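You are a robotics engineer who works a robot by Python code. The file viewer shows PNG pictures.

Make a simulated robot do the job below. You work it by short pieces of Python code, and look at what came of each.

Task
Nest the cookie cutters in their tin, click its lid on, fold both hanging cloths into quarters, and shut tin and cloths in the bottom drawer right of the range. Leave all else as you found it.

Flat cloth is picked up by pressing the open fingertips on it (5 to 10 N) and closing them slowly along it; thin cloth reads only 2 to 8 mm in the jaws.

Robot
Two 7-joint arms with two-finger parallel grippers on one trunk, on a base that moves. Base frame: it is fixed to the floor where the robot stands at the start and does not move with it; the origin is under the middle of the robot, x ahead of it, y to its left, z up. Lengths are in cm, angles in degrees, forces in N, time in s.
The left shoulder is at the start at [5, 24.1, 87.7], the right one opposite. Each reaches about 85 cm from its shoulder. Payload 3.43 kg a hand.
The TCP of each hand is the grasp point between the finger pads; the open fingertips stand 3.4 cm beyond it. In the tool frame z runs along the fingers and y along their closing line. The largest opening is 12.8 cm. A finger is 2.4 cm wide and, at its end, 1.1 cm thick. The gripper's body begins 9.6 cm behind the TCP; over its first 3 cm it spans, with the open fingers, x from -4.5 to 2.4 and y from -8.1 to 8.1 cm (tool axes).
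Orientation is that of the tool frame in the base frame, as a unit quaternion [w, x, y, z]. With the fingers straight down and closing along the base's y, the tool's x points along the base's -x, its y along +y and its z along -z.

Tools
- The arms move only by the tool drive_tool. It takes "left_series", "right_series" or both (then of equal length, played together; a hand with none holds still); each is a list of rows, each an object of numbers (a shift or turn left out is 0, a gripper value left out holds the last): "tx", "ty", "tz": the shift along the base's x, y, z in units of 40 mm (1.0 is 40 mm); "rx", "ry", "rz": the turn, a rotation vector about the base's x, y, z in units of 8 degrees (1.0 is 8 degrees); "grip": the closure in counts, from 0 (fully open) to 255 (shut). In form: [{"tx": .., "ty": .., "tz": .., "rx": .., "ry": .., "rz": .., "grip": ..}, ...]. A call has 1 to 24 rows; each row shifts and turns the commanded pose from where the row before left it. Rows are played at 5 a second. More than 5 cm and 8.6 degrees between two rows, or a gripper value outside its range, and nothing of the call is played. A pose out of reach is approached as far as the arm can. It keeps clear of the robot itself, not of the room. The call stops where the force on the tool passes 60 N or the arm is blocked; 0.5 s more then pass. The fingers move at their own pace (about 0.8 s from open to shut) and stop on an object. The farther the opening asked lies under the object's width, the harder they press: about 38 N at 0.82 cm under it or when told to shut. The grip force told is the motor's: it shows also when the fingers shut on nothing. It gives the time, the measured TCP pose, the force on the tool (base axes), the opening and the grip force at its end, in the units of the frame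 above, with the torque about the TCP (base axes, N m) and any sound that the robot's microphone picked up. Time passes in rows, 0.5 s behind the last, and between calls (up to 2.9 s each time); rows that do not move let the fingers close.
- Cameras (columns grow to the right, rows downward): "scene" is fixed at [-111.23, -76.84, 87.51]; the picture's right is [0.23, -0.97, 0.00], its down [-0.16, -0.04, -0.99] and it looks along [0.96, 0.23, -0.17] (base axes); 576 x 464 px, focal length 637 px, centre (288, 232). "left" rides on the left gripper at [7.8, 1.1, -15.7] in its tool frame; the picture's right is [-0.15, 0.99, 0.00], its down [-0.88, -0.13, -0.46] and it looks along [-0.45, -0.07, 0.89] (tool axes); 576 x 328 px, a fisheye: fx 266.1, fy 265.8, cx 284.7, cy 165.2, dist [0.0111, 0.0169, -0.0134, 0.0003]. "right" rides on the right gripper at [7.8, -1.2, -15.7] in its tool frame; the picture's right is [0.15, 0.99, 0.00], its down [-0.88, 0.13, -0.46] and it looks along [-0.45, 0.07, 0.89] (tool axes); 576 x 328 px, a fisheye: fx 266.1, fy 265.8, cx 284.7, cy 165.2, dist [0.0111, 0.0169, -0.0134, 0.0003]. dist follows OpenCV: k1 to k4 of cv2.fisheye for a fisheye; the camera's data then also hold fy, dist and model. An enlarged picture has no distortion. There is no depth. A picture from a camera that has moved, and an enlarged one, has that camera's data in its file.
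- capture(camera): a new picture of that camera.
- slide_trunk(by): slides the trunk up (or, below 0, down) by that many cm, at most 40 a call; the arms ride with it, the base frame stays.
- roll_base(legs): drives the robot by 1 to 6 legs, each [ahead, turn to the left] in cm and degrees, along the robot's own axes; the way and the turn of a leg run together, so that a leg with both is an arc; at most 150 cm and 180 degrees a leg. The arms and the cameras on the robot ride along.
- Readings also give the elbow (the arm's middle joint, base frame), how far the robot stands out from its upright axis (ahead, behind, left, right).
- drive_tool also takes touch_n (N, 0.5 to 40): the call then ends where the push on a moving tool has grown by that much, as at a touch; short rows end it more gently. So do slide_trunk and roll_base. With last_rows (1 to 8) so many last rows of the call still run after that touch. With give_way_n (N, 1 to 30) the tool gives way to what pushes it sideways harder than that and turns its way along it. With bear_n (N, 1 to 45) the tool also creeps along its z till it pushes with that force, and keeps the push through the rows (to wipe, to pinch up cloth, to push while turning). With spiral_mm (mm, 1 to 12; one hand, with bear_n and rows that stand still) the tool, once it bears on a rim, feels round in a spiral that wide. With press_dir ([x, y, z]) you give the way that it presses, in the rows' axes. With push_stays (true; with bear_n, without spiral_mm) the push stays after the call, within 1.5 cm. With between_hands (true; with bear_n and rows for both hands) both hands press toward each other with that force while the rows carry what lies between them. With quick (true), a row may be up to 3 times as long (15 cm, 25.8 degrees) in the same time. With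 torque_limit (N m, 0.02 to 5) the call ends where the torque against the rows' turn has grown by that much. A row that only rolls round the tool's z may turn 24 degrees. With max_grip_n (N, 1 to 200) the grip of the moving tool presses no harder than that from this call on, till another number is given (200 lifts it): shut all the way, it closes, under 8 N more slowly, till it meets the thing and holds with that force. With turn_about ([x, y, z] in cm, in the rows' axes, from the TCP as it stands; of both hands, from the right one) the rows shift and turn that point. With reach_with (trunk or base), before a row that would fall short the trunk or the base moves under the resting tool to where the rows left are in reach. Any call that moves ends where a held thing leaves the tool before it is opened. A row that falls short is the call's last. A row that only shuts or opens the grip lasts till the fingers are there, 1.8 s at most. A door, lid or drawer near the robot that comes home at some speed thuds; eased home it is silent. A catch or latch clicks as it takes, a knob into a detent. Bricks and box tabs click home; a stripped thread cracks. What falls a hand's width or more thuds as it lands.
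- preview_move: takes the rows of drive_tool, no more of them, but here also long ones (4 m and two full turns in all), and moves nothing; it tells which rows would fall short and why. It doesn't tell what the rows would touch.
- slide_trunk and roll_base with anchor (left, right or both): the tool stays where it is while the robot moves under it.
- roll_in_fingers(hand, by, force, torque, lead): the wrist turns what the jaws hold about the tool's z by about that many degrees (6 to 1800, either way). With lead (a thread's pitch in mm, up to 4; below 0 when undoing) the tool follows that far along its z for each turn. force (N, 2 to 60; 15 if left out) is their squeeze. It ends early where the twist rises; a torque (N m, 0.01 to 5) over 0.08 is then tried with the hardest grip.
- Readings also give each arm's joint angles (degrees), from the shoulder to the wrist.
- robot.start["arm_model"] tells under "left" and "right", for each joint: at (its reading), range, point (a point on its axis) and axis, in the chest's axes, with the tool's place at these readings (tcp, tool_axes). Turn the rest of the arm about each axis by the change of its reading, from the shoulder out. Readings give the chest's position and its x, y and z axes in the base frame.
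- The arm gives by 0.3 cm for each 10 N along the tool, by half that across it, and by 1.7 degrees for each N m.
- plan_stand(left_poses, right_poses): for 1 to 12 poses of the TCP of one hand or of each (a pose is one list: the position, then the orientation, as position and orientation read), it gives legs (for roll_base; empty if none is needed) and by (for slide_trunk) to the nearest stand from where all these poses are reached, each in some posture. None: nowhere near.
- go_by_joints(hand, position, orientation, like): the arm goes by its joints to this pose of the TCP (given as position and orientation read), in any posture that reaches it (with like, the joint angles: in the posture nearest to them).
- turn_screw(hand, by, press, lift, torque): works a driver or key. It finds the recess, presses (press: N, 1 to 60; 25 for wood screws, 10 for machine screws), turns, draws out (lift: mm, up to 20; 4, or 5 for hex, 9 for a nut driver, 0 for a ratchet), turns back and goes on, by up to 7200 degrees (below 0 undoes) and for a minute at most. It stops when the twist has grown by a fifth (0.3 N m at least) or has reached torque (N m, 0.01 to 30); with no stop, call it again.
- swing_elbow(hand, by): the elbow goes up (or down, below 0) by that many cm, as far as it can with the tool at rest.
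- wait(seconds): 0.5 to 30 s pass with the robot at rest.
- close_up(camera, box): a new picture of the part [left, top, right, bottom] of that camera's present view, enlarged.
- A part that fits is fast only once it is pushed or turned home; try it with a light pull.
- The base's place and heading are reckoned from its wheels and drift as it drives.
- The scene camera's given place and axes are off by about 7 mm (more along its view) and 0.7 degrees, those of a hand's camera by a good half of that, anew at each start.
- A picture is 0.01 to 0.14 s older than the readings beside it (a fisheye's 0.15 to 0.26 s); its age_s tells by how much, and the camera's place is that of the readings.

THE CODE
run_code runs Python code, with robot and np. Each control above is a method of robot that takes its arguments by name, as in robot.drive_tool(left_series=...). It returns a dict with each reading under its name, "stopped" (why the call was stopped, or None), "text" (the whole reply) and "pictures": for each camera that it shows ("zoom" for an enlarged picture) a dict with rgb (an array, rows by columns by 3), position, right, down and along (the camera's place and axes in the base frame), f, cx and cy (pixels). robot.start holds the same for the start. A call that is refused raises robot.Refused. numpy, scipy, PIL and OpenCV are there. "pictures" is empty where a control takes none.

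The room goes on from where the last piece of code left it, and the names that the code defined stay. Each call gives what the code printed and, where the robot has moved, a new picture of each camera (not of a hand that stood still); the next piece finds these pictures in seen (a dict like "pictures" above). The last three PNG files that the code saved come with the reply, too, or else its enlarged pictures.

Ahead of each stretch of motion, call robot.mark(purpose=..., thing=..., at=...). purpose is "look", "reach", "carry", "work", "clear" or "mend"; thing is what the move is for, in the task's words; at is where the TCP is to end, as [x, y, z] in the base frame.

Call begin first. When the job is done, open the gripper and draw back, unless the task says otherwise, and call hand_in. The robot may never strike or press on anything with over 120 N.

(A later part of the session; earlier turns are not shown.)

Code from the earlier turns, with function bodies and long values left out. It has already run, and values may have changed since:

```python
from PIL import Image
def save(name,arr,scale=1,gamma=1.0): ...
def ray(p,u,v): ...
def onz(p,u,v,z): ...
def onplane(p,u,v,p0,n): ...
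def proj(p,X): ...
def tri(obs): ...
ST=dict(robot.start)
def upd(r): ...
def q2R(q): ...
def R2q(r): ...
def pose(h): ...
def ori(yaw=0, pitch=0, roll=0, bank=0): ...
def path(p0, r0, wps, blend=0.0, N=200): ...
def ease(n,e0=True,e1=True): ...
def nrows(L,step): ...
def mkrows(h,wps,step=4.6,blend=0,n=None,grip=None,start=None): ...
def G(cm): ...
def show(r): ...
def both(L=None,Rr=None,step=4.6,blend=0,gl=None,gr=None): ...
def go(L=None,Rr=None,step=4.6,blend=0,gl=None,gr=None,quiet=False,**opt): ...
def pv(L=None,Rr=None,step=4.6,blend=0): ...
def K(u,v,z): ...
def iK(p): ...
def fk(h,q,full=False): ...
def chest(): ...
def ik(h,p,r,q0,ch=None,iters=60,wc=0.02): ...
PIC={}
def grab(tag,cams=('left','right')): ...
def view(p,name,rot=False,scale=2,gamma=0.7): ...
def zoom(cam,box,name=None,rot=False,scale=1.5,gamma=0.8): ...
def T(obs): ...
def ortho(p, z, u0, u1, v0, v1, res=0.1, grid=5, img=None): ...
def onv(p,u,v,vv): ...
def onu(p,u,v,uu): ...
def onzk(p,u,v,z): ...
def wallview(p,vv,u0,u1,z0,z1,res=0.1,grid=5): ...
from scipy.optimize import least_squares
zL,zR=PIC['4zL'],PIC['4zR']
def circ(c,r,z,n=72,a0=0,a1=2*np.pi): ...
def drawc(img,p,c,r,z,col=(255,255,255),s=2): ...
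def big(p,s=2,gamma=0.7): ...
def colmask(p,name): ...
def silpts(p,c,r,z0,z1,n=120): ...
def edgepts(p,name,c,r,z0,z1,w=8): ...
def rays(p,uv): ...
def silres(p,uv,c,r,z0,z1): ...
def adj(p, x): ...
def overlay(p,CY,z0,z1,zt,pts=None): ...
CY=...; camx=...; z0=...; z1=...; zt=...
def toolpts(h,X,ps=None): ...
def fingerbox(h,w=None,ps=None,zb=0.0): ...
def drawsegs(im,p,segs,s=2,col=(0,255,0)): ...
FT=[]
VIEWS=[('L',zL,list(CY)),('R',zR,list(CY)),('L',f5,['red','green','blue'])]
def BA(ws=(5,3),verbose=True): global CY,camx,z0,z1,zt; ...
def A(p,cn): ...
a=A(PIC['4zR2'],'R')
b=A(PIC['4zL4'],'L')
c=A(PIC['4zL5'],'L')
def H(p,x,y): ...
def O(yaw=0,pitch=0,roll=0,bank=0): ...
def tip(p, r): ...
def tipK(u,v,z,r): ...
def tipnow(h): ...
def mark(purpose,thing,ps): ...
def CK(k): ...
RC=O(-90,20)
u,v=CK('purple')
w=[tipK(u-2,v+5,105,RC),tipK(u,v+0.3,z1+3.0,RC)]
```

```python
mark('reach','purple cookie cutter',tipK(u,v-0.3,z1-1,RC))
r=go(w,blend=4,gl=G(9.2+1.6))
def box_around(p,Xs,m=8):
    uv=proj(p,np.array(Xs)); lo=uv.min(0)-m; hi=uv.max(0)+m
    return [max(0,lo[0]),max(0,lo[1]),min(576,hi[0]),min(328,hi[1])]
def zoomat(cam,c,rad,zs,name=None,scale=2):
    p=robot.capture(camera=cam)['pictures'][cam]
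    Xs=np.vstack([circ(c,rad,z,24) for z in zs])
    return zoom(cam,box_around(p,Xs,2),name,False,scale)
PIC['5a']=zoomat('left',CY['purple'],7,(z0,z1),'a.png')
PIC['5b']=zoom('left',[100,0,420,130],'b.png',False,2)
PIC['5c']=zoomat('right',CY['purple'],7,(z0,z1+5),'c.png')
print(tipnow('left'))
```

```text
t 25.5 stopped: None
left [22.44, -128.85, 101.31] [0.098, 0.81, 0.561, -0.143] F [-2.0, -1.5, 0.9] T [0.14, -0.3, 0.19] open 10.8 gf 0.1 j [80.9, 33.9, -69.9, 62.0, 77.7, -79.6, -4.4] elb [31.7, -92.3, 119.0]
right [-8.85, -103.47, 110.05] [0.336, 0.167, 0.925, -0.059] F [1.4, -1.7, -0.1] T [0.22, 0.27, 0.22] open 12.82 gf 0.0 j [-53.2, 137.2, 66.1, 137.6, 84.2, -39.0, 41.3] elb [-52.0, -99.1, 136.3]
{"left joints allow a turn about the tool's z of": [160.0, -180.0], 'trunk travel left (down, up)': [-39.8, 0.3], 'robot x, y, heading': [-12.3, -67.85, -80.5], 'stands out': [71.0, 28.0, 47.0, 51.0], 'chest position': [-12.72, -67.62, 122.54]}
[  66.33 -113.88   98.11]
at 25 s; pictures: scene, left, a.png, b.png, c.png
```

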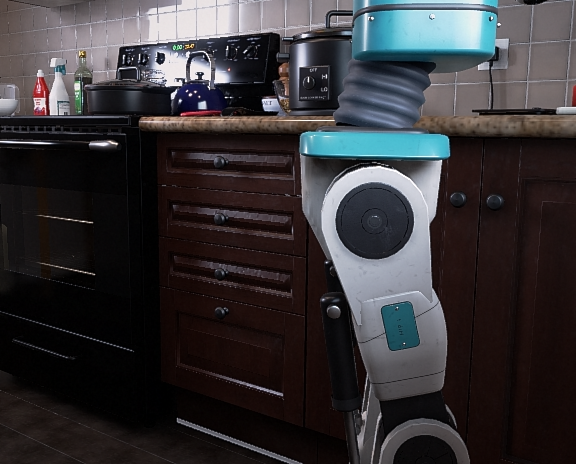

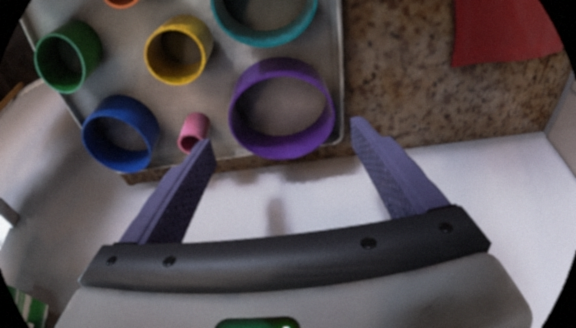

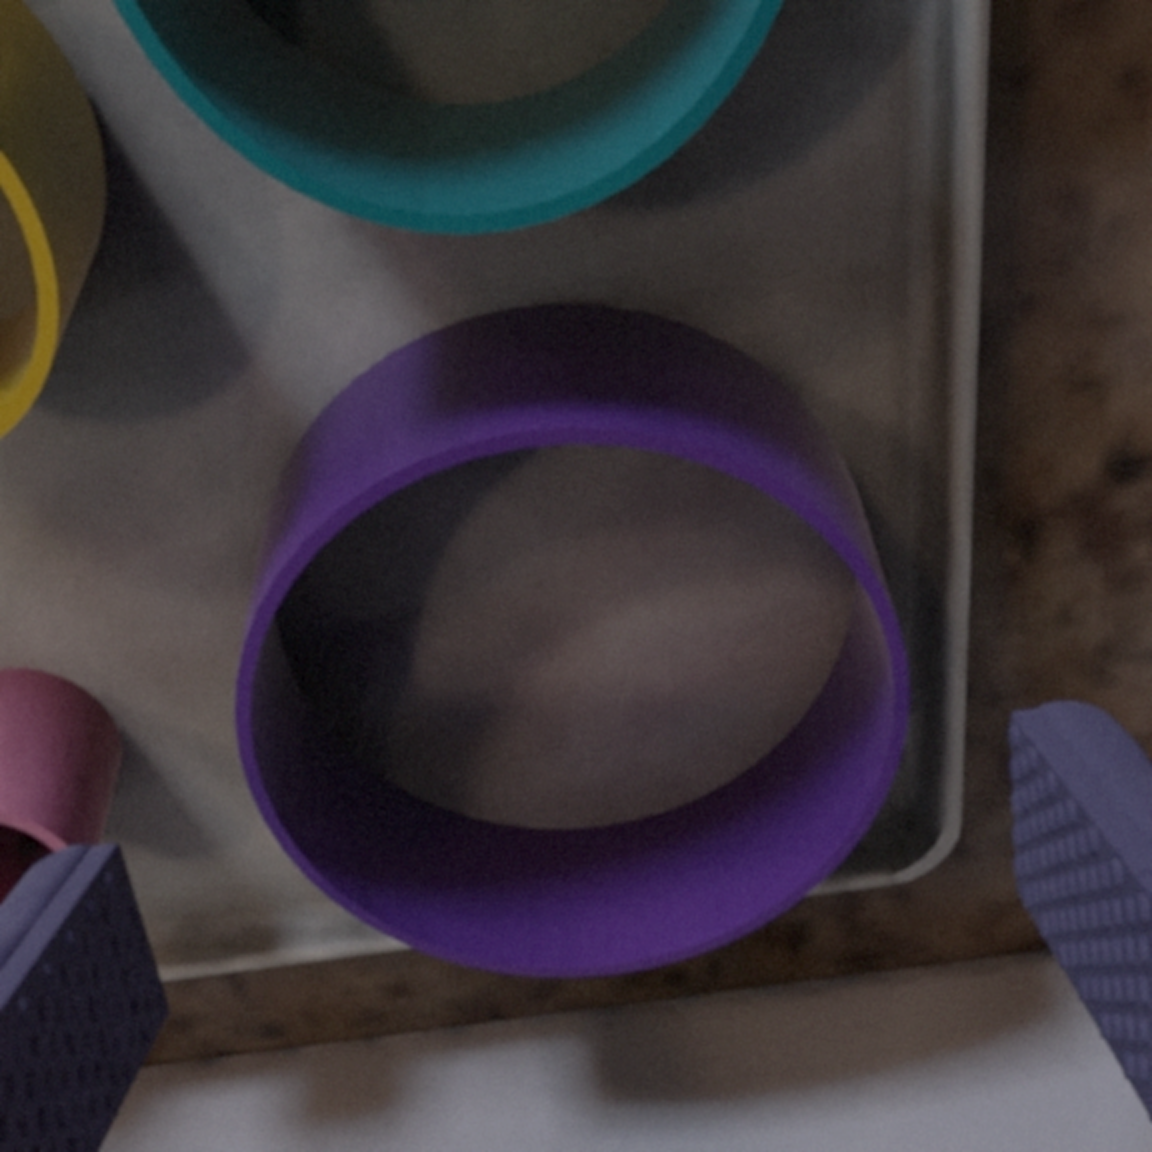

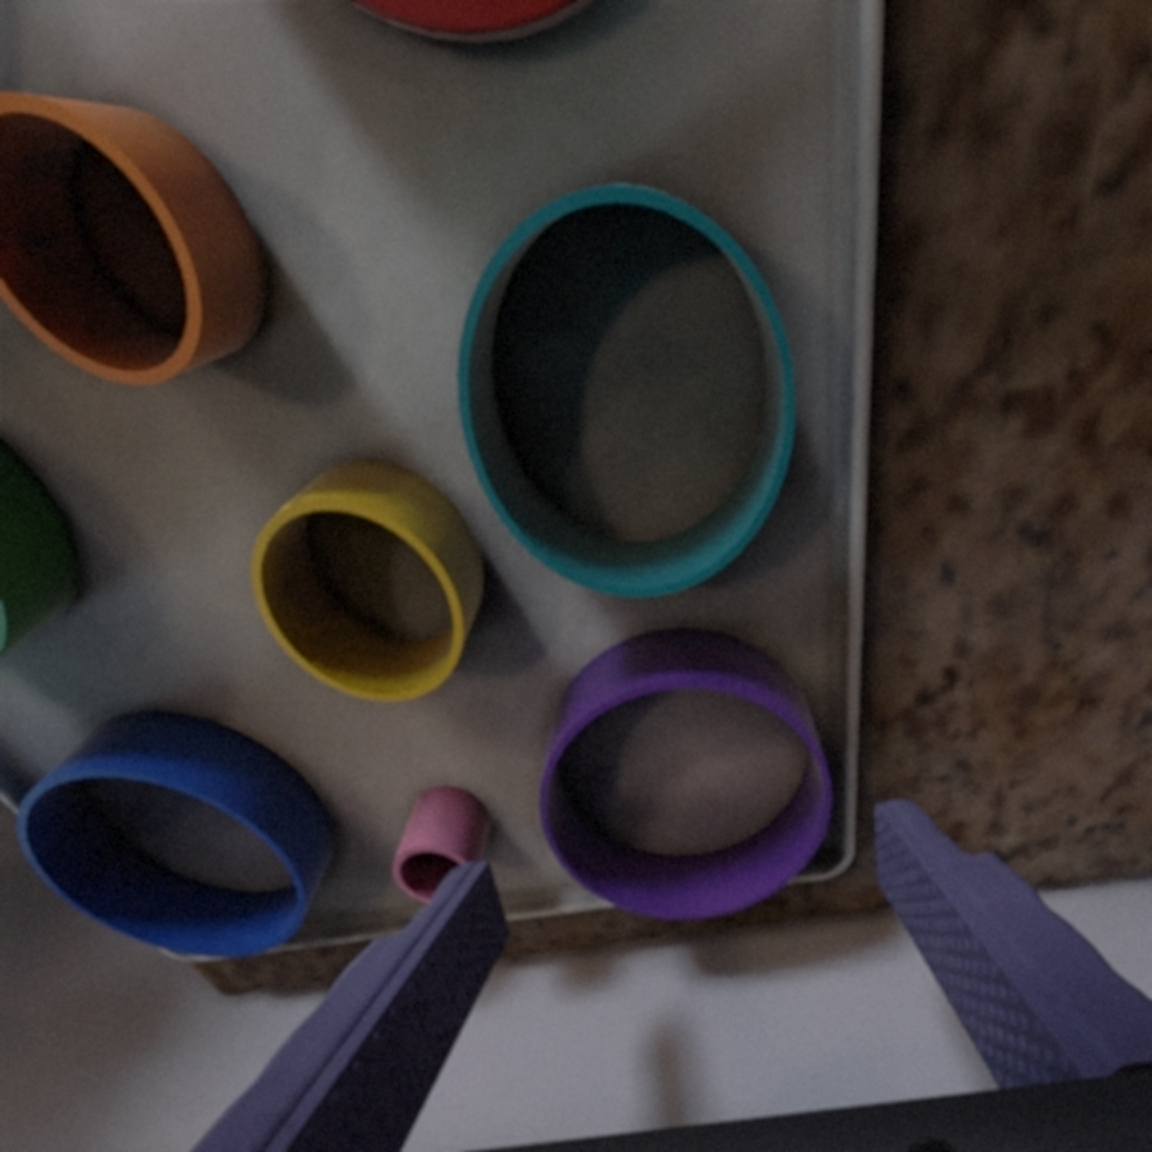

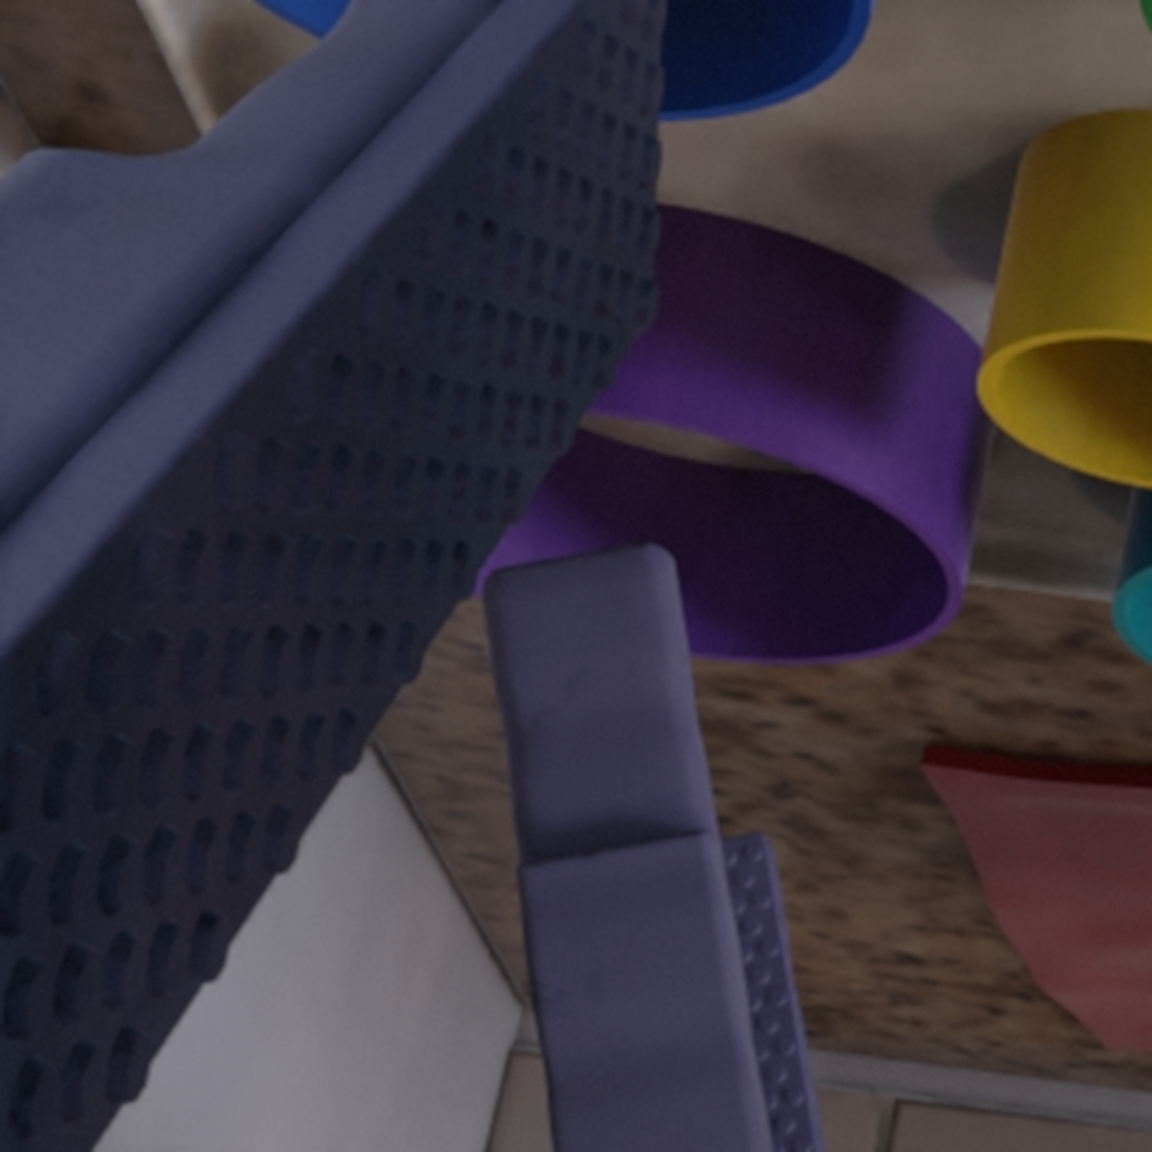

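```python
VIEWS+= [('L',PIC['5a'],['purple']),('L',PIC['5b'],['purple','teal','yellow','orange','blue','pink'])]
FT.append(('R',PIC['5c'],toolpts('left',[1.2,5.4,3.4]),np.array([768,830])/2,3.0))
FT.append(('R',PIC['5c'],toolpts('left',[-1.2,-6.45,3.4]),np.array([481,573])/2,4.0))
FT.append(('L',PIC['5a'],toolpts('left',[1.2,-5.4,3.4]),np.array([120,843])/2,2.0))
FT.append(('L',PIC['5a'],toolpts('left',[-1.2,-5.4,3.4]),np.array([169,1005])/2,2.0))
FT.append(('L',PIC['5a'],toolpts('left',[1.2,5.4,3.4]),np.array([1009,710])/2,2.0))
FT.append(('L',PIC['5a'],toolpts('left',[-1.2,5.4,3.4]),np.array([1015,885])/2,2.0))
E=BA((8,4,3))
im=big(PIC['5c']); p=A(PIC['5c'],'R'); drawsegs(im,p,fingerbox('left')); drawc(im,p,CY['purple'],CY['purple'][2],z1); drawc(im,p,CY['yellow'],CY['yellow'][2],z1);Image.fromarray(im).save('a.png')
Image.fromarray(overlay(A(PIC['5b'],'L'),CY,z0,z1,zt)).save('b.png')
```

```text
med 0.22162200392130027 z 91.5 94.97 96.35 {'L': array([ 0.35,  0.12,  0.11, -0.03, -0.19,  0.49]), 'R': array([-0.29,  0.3 , -0.57,  0.15, -0.26, -0.42])} bias -0.5301547252616736
ft [[1.5, -0.3], [4.1, 0.3], [-4.8, -1.8], [-4.3, 0.2], [2.7, 1.8], [1.5, 0.2], [-1.0, -2.0], [-3.4, 3.4], [-1.1, -0.0], [1.9, 4.5], [0.2, 2.9], [0.8, -0.9], [2.7, 3.8], [-2.3, -1.2], [-1.3, 3.6]]
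purple [  66.47 -114.43    9.34]
blue [  49.18 -113.58    8.21]
teal [  66.86 -103.88    7.13]
green [  48.5  -103.45    5.96]
yellow [  59.46 -106.55    4.93]
orange [ 57.56 -99.76   3.81]
pink [  57.61 -115.27    2.76]
red [ 50.38 -91.8   10.51]
at 25 s; pictures: a.png, b.png
```

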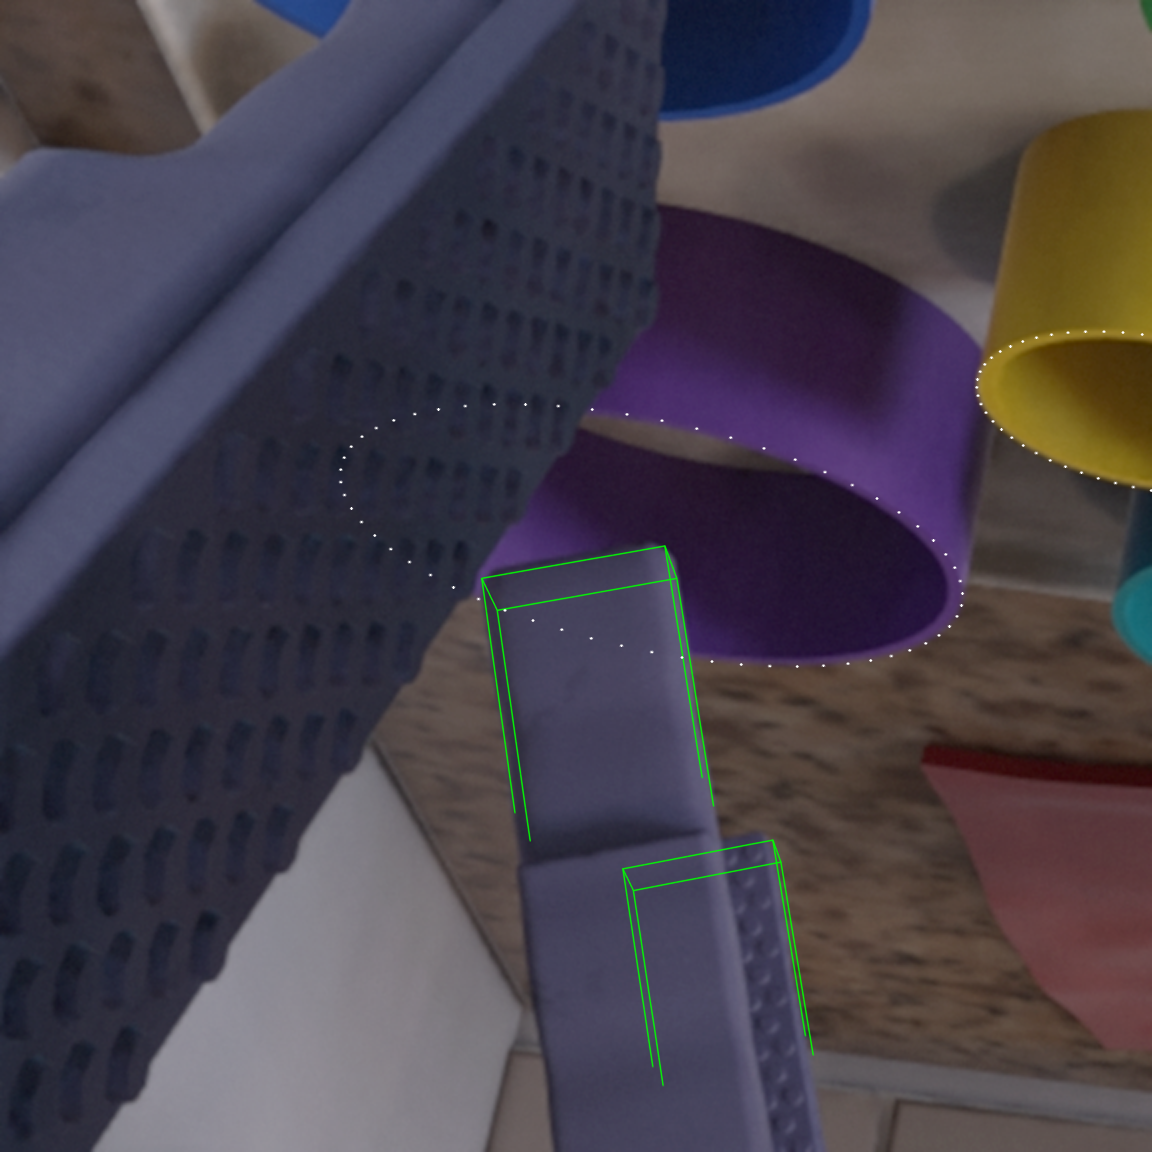

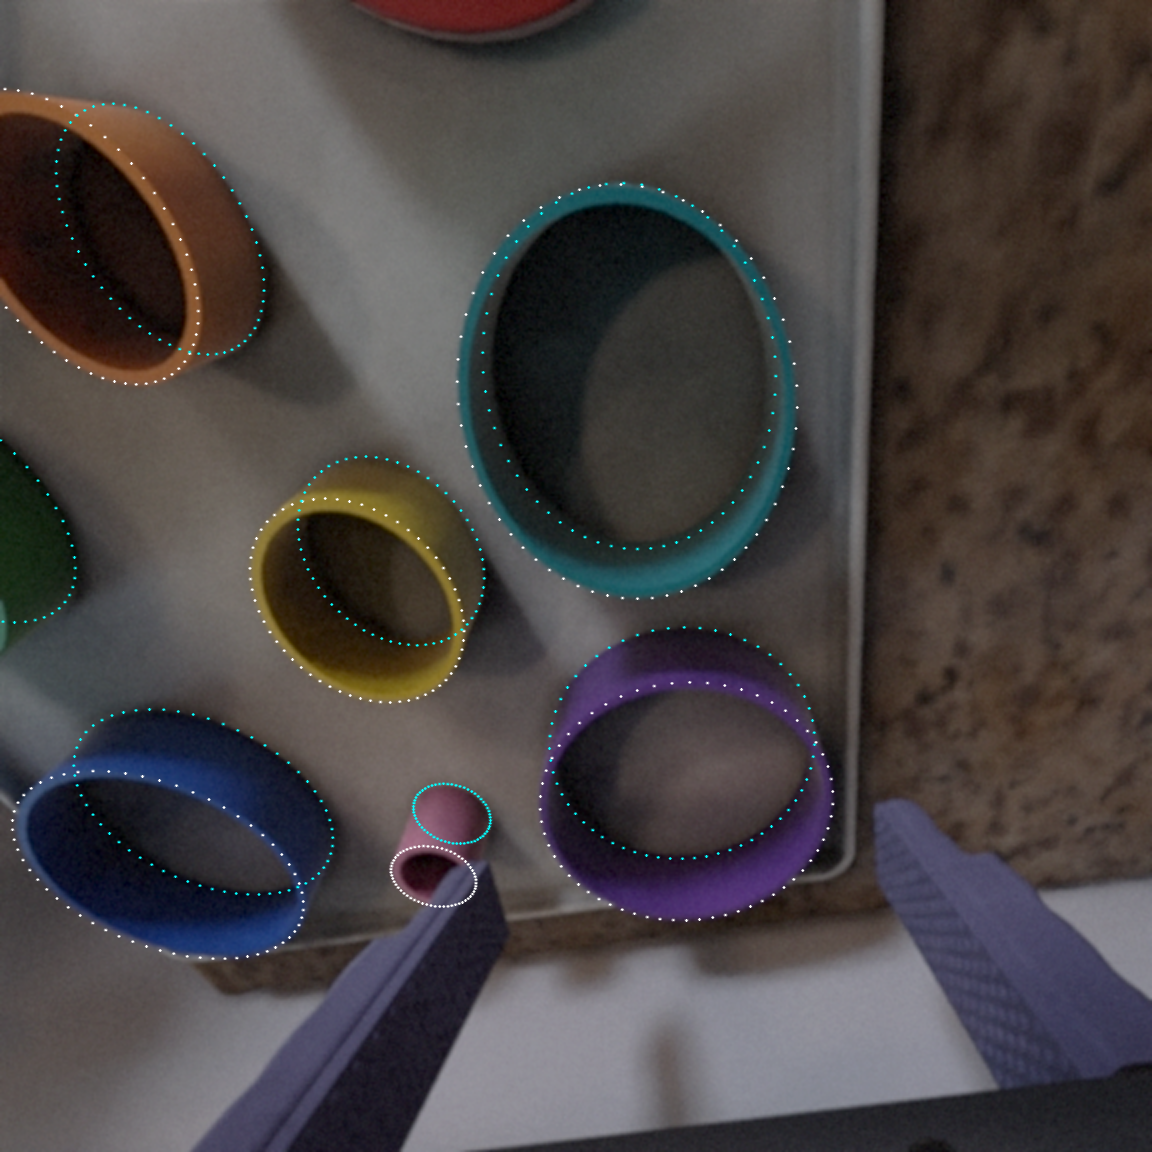

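```python
def drive(h,rows,quiet=False,**opt):
    r=upd(robot.drive_tool(**{h+'_series':rows},**opt))
    if not quiet: brief(r,h)
    return r
def brief(r,*hs):
    print('t',r.get('clock'),'stopped:',r.get('stopped'),{k:v for k,v in r.items() if 'sound' in k or 'heard' in k or 'micro' in k})
    for h in hs or('left','right'):
        print(' ',h,'tip',tipnow(h),'F',ST[h+'_ft_force'],'T',ST[h+'_ft_torque'],'open',ST[h+'_opening'],'gf',ST[h+'_grip_force'],'elb',iK(ST[h+'_elbow']).round(0),'j',np.round(ST[h+'_joint angles']).astype(int).tolist())
    std={'pictures','text','stopped','clock','chest axes','arm_model','stands out','chest position','robot x, y, heading','trunk travel left (down, up)'}
    ex={k:v for k,v in r.items() if k not in std and 'joints allow' not in k and not any(k==h+'_'+x for h in('left','right') for x in('position','orientation','ft_force','ft_torque','opening','grip_force','joint angles','elbow'))}
    if ex: print('  ',ex)
DEP=1.0; FWD=0.3
u,v=CK('purple'); tu,tv=CK('red')
g=tipK(u,v-FWD,z1-DEP,RC)
rows=mkrows('left',[g],step=1.6)+[{'tx':0},{'grip':255}]
r=drive('left',rows,max_grip_n=15)
if 8.6<ST['left_opening']<9.6:
    HOV=zt+1.0+(z1-z0)-DEP
    w=[tipK(u,v-FWD,HOV+1.0,RC),tipK(tu,tv-FWD,HOV+0.8,RC),tipK(tu,tv-FWD,HOV,RC)]
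    mark('carry','purple cookie cutter',tipK(tu,tv-FWD,zt+0.6,RC))
    r=drive('left',mkrows('left',w,step=3.5,blend=2.5))
    PIC['6a']=zoomat('left',CY['red'],6,(z0,HOV+1),'a.png')
    PIC['6b']=zoomat('right',CY['red'],6,(z0,HOV+2),'b.png')
```

```text
t 27.7 stopped: None {}
  left tip [  66.44 -114.7    94.03] F [-0.1, -1.7, 0.5] T [0.09, -0.17, 0.07] open 9.22 gf 13.1 elb [ 62. -76. 117.] j [77, 32, -70, 59, 76, -75, -6]
   {'left_mean force': [-0.22, -1.87, 1.09], 'right_mean force': [1.43, -1.74, -0.13]}
t 30.6 stopped: None {}
  left tip [ 50.3  -92.08  99.89] F [-0.9, -2.1, 0.1] T [0.33, -0.23, 0.01] open 9.22 gf 13.8 elb [ 66. -58. 120.] j [74, 67, -67, 134, 80, -84, 36]
at 31 s; pictures: scene, left, a.png, b.png
```

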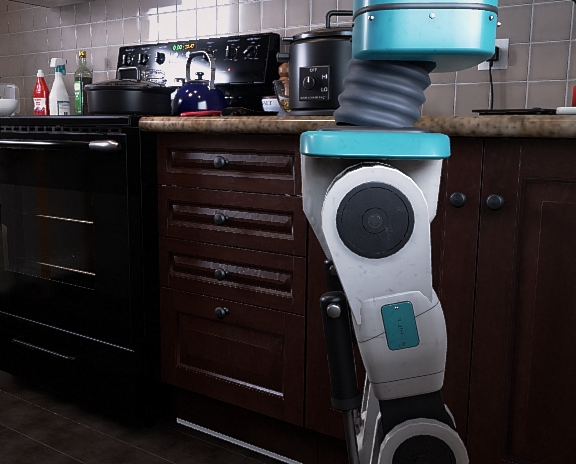

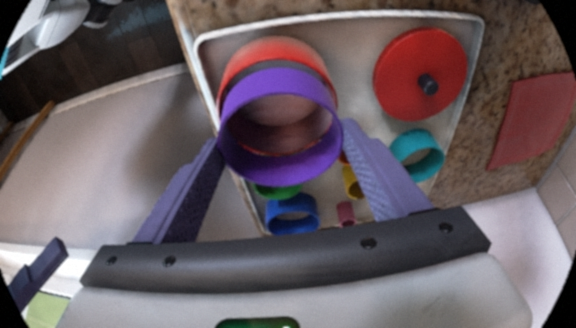

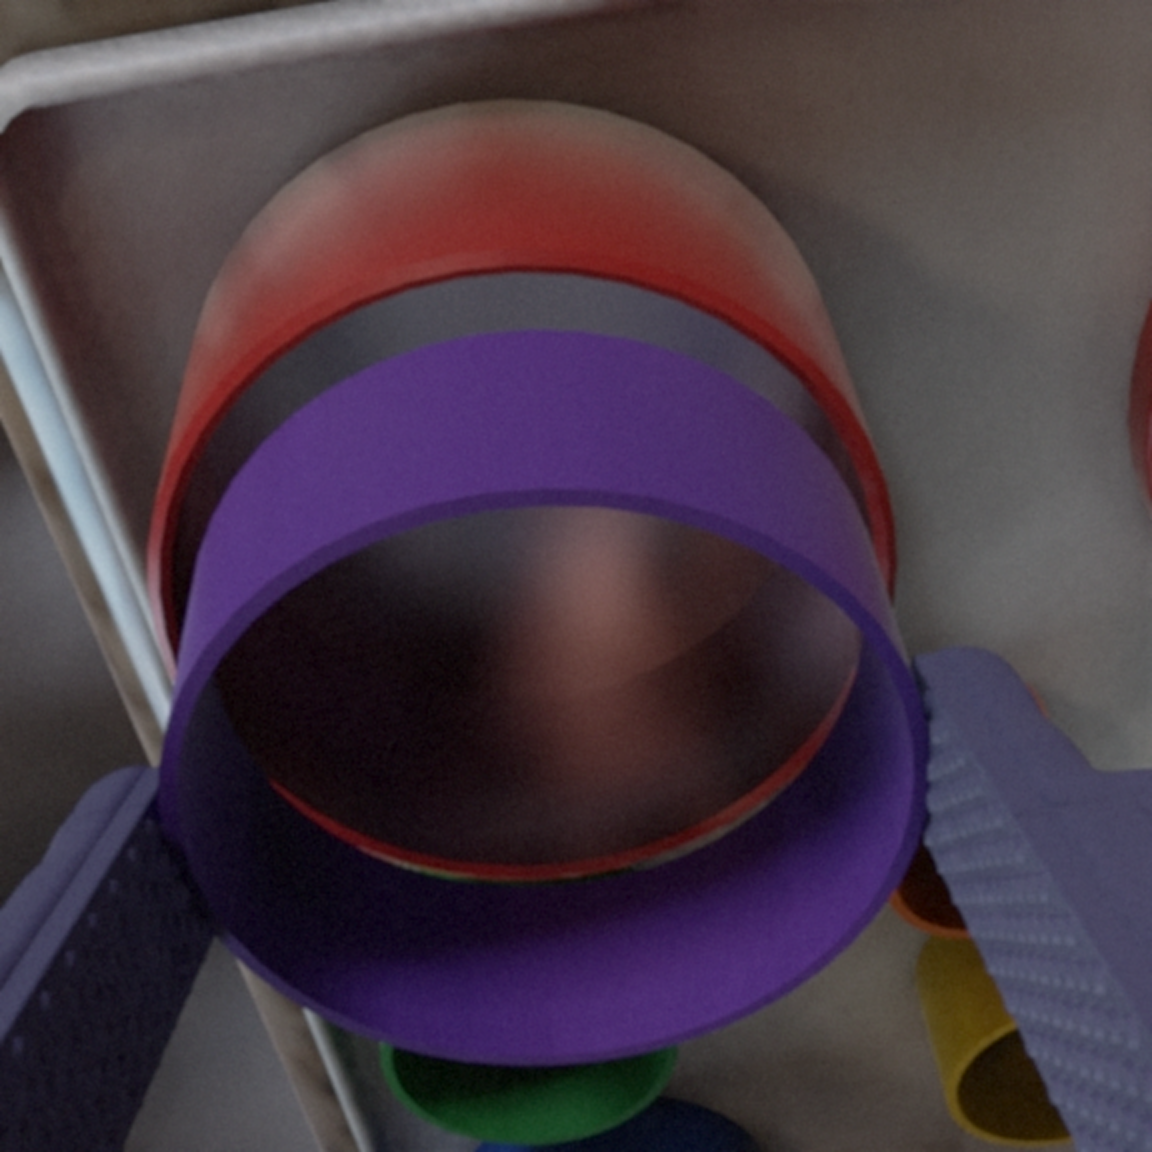

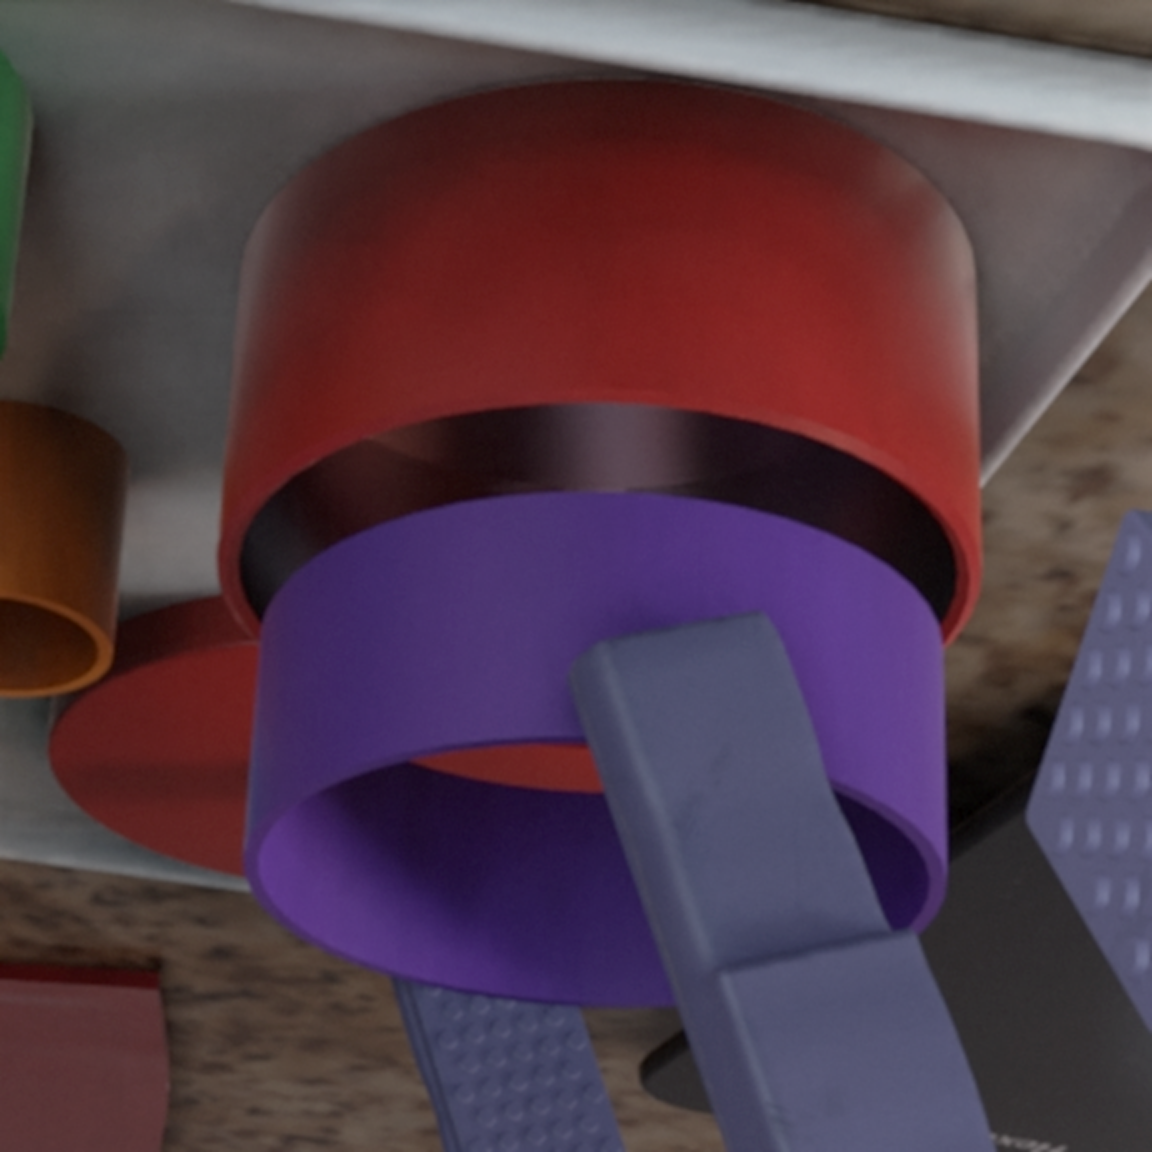

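```python
HR=z1-z0; WALL=0.25
def fitcyl(views,k,c,r,zb,h,freez=True,ws=(10,5,3),freer=False):
    x=np.array([c[0],c[1],zb,r],float)
    for w in ws:
        E=[edgepts(p,k,x[:2],x[3],x[2],x[2]+h,w) for p in views]
        def res(y):
            out=[silres(p,e,y[:2],y[3],y[2],y[2]+h) for p,e in zip(views,E) if len(e)]
            out.append([(y[2]-zb)/(0.2 if freez else 0.001),(y[3]-r)/(0.02 if freer else 0.002)])
            return np.concatenate(out)
        s=least_squares(res,x,loss='soft_l1',f_scale=0.7); x=s.x
    return x,[len(e) for e in E],round(float(np.median(np.abs(s.fun))),2)
def heldcheck(k,pa,pb,extra=()):
    va,vb=A(pa,'L'),A(pb,'R')
    t=tipnow('left'); c=K(t[0],t[1]+FWD,0); zb=t[2]+DEP-HR
    xh,n,e=fitcyl([va,vb],k,c,CY[k][2],zb,HR,freer=True); print('held',iK(xh[:3]),'d',round(2*xh[3],2),n,e,'pred',iK([c[0],c[1],zb]))
    xt,n,e=fitcyl([va,vb],'red',CY['red'],CY['red'][2],z0,zt-z0,freer=True); print('tin',iK(xt[:3]),round(2*xt[3],2),n,e)
    for p,nm in((va,'a.png'),(vb,'b.png')):
        im=big(p); drawc(im,p,xh,xh[3],xh[2],(0,255,255)); drawc(im,p,xh,xh[3],xh[2]+HR); drawc(im,p,xt,xt[3],xt[2]+zt-z0); drawc(im,p,xt,xt[3]-WALL,xt[2]+zt-z0,(255,255,0))
        for cc,rr,zz in extra: drawc(im,p,cc,rr,zz,(0,255,0))
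        Image.fromarray(im).save(nm)
    return xh,xt
xh,xt=heldcheck('purple',PIC['6a'],PIC['6b'])
```

```text
held [ 50.32 -91.7   97.39] d 9.3 [92, 91] 1.07 pred [ 50.3  -91.78  97.42]
tin [ 50.26 -91.82  91.59] 10.26 [44, 43] 0.84
at 31 s; pictures: a.png, b.png
```

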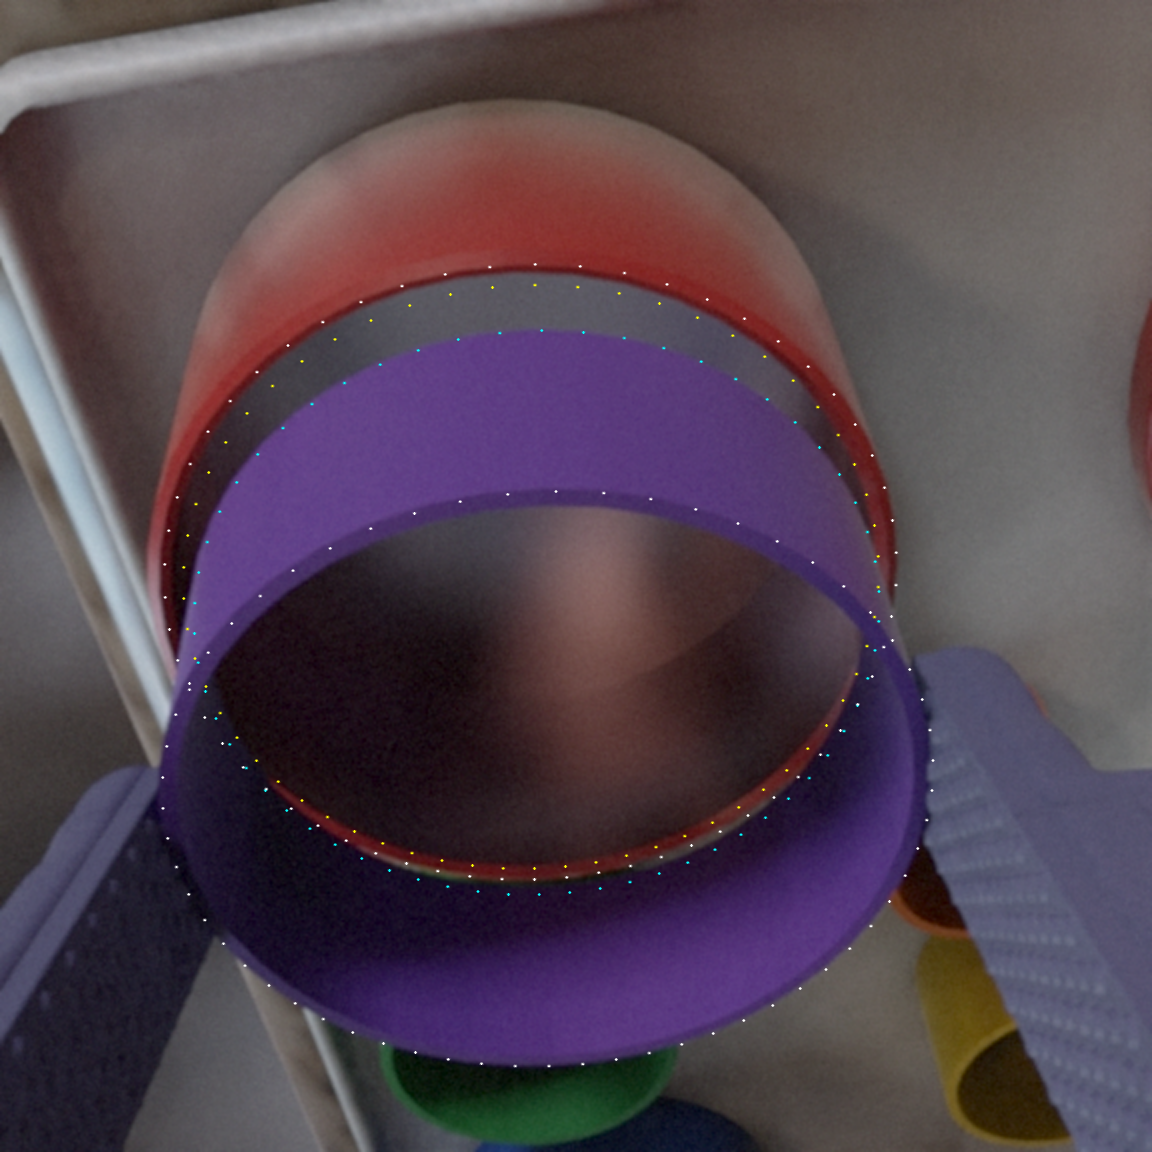

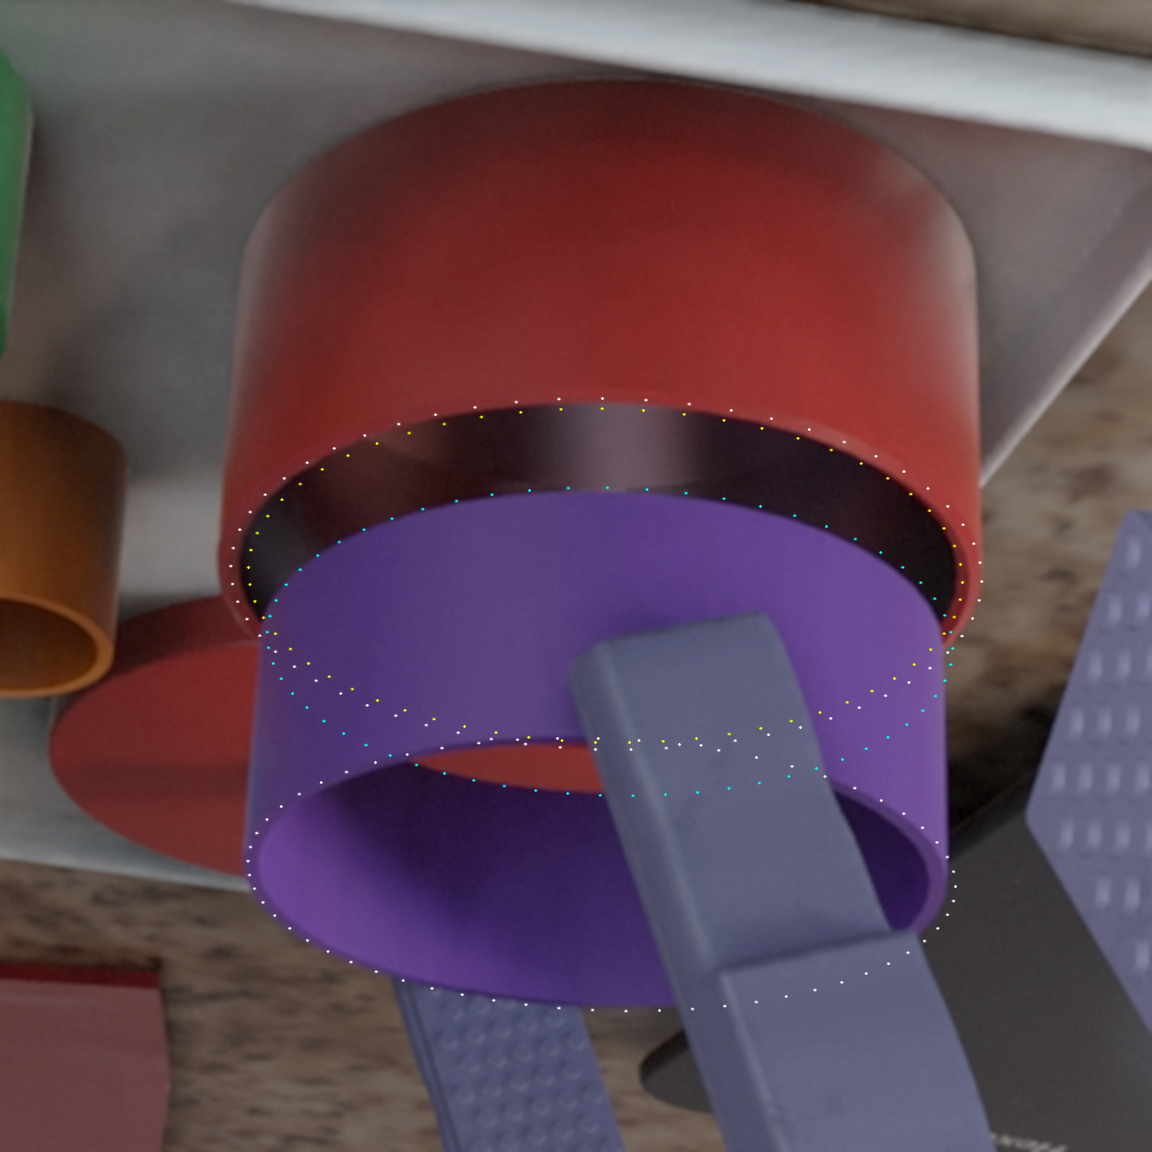

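```python
t=tipnow('left')
r=drive('left',mkrows('left',[tipK(t[0]-0.12,t[1]-0.1,zt+0.6,RC)],step=1.2))
PIC['7b']=zoomat('right',CY['red'],6,(z0,HOV+2),'c.png',1)
va=A(zoomat('left',CY['red'],6,(z0,HOV+1)),'L')
t=tipnow('left')
xh,n,e=fitcyl([va,A(PIC['7b'],'R')],'purple',K(t[0],t[1]+FWD,0),CY['purple'][2],t[2]+DEP-HR,HR); print(iK(xh[:3]),t[2]+DEP-HR,n,e)
```

```text
t 31.4 stopped: None {}
  left tip [ 50.25 -92.21  96.94] F [-0.8, -0.9, 1.3] T [0.2, -0.28, 0.09] open 9.22 gf 13.4 elb [ 66. -58. 119.] j [70, 67, -69, 134, 75, -81, 36]
[ 50.23 -91.88  94.38] 94.46535950775765 [64, 16] 0.69
at 31 s; pictures: scene, left, c.png
```

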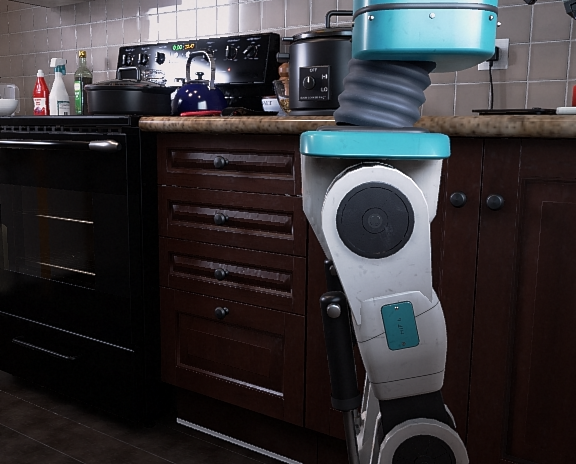

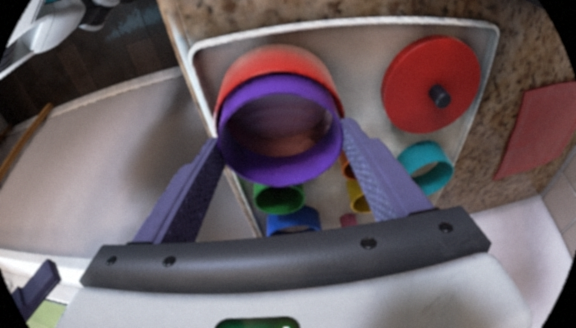

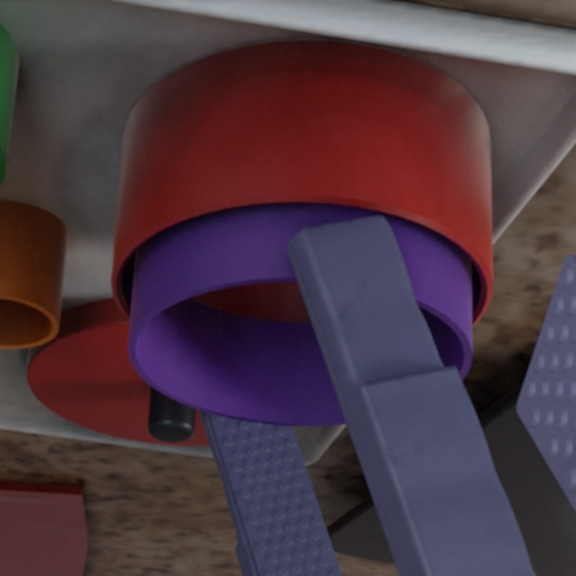

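```python
mark('clear','purple cookie cutter',pose('left'))
r=drive('left',[{'grip':G(9.8)}])
PIC['8a']=zoomat('left',CY['red'],5.6,(z0,zt),'a.png')
PIC['8b']=zoomat('right',CY['red'],5.6,(z0,zt),'b.png')
```

```text
t 32.4 stopped: None {}
  left tip [ 50.23 -92.21  96.94] F [-1.4, -1.3, 0.8] T [0.24, -0.3, 0.06] open 9.83 gf 0.0 elb [ 66. -58. 119.] j [70, 67, -69, 134, 75, -81, 36]
   {'left_mean force': [-1.31, -1.24, 0.98], 'right_mean force': [2.07, -0.4, -0.34]}
at 32 s; pictures: scene, left, a.png, b.png
```

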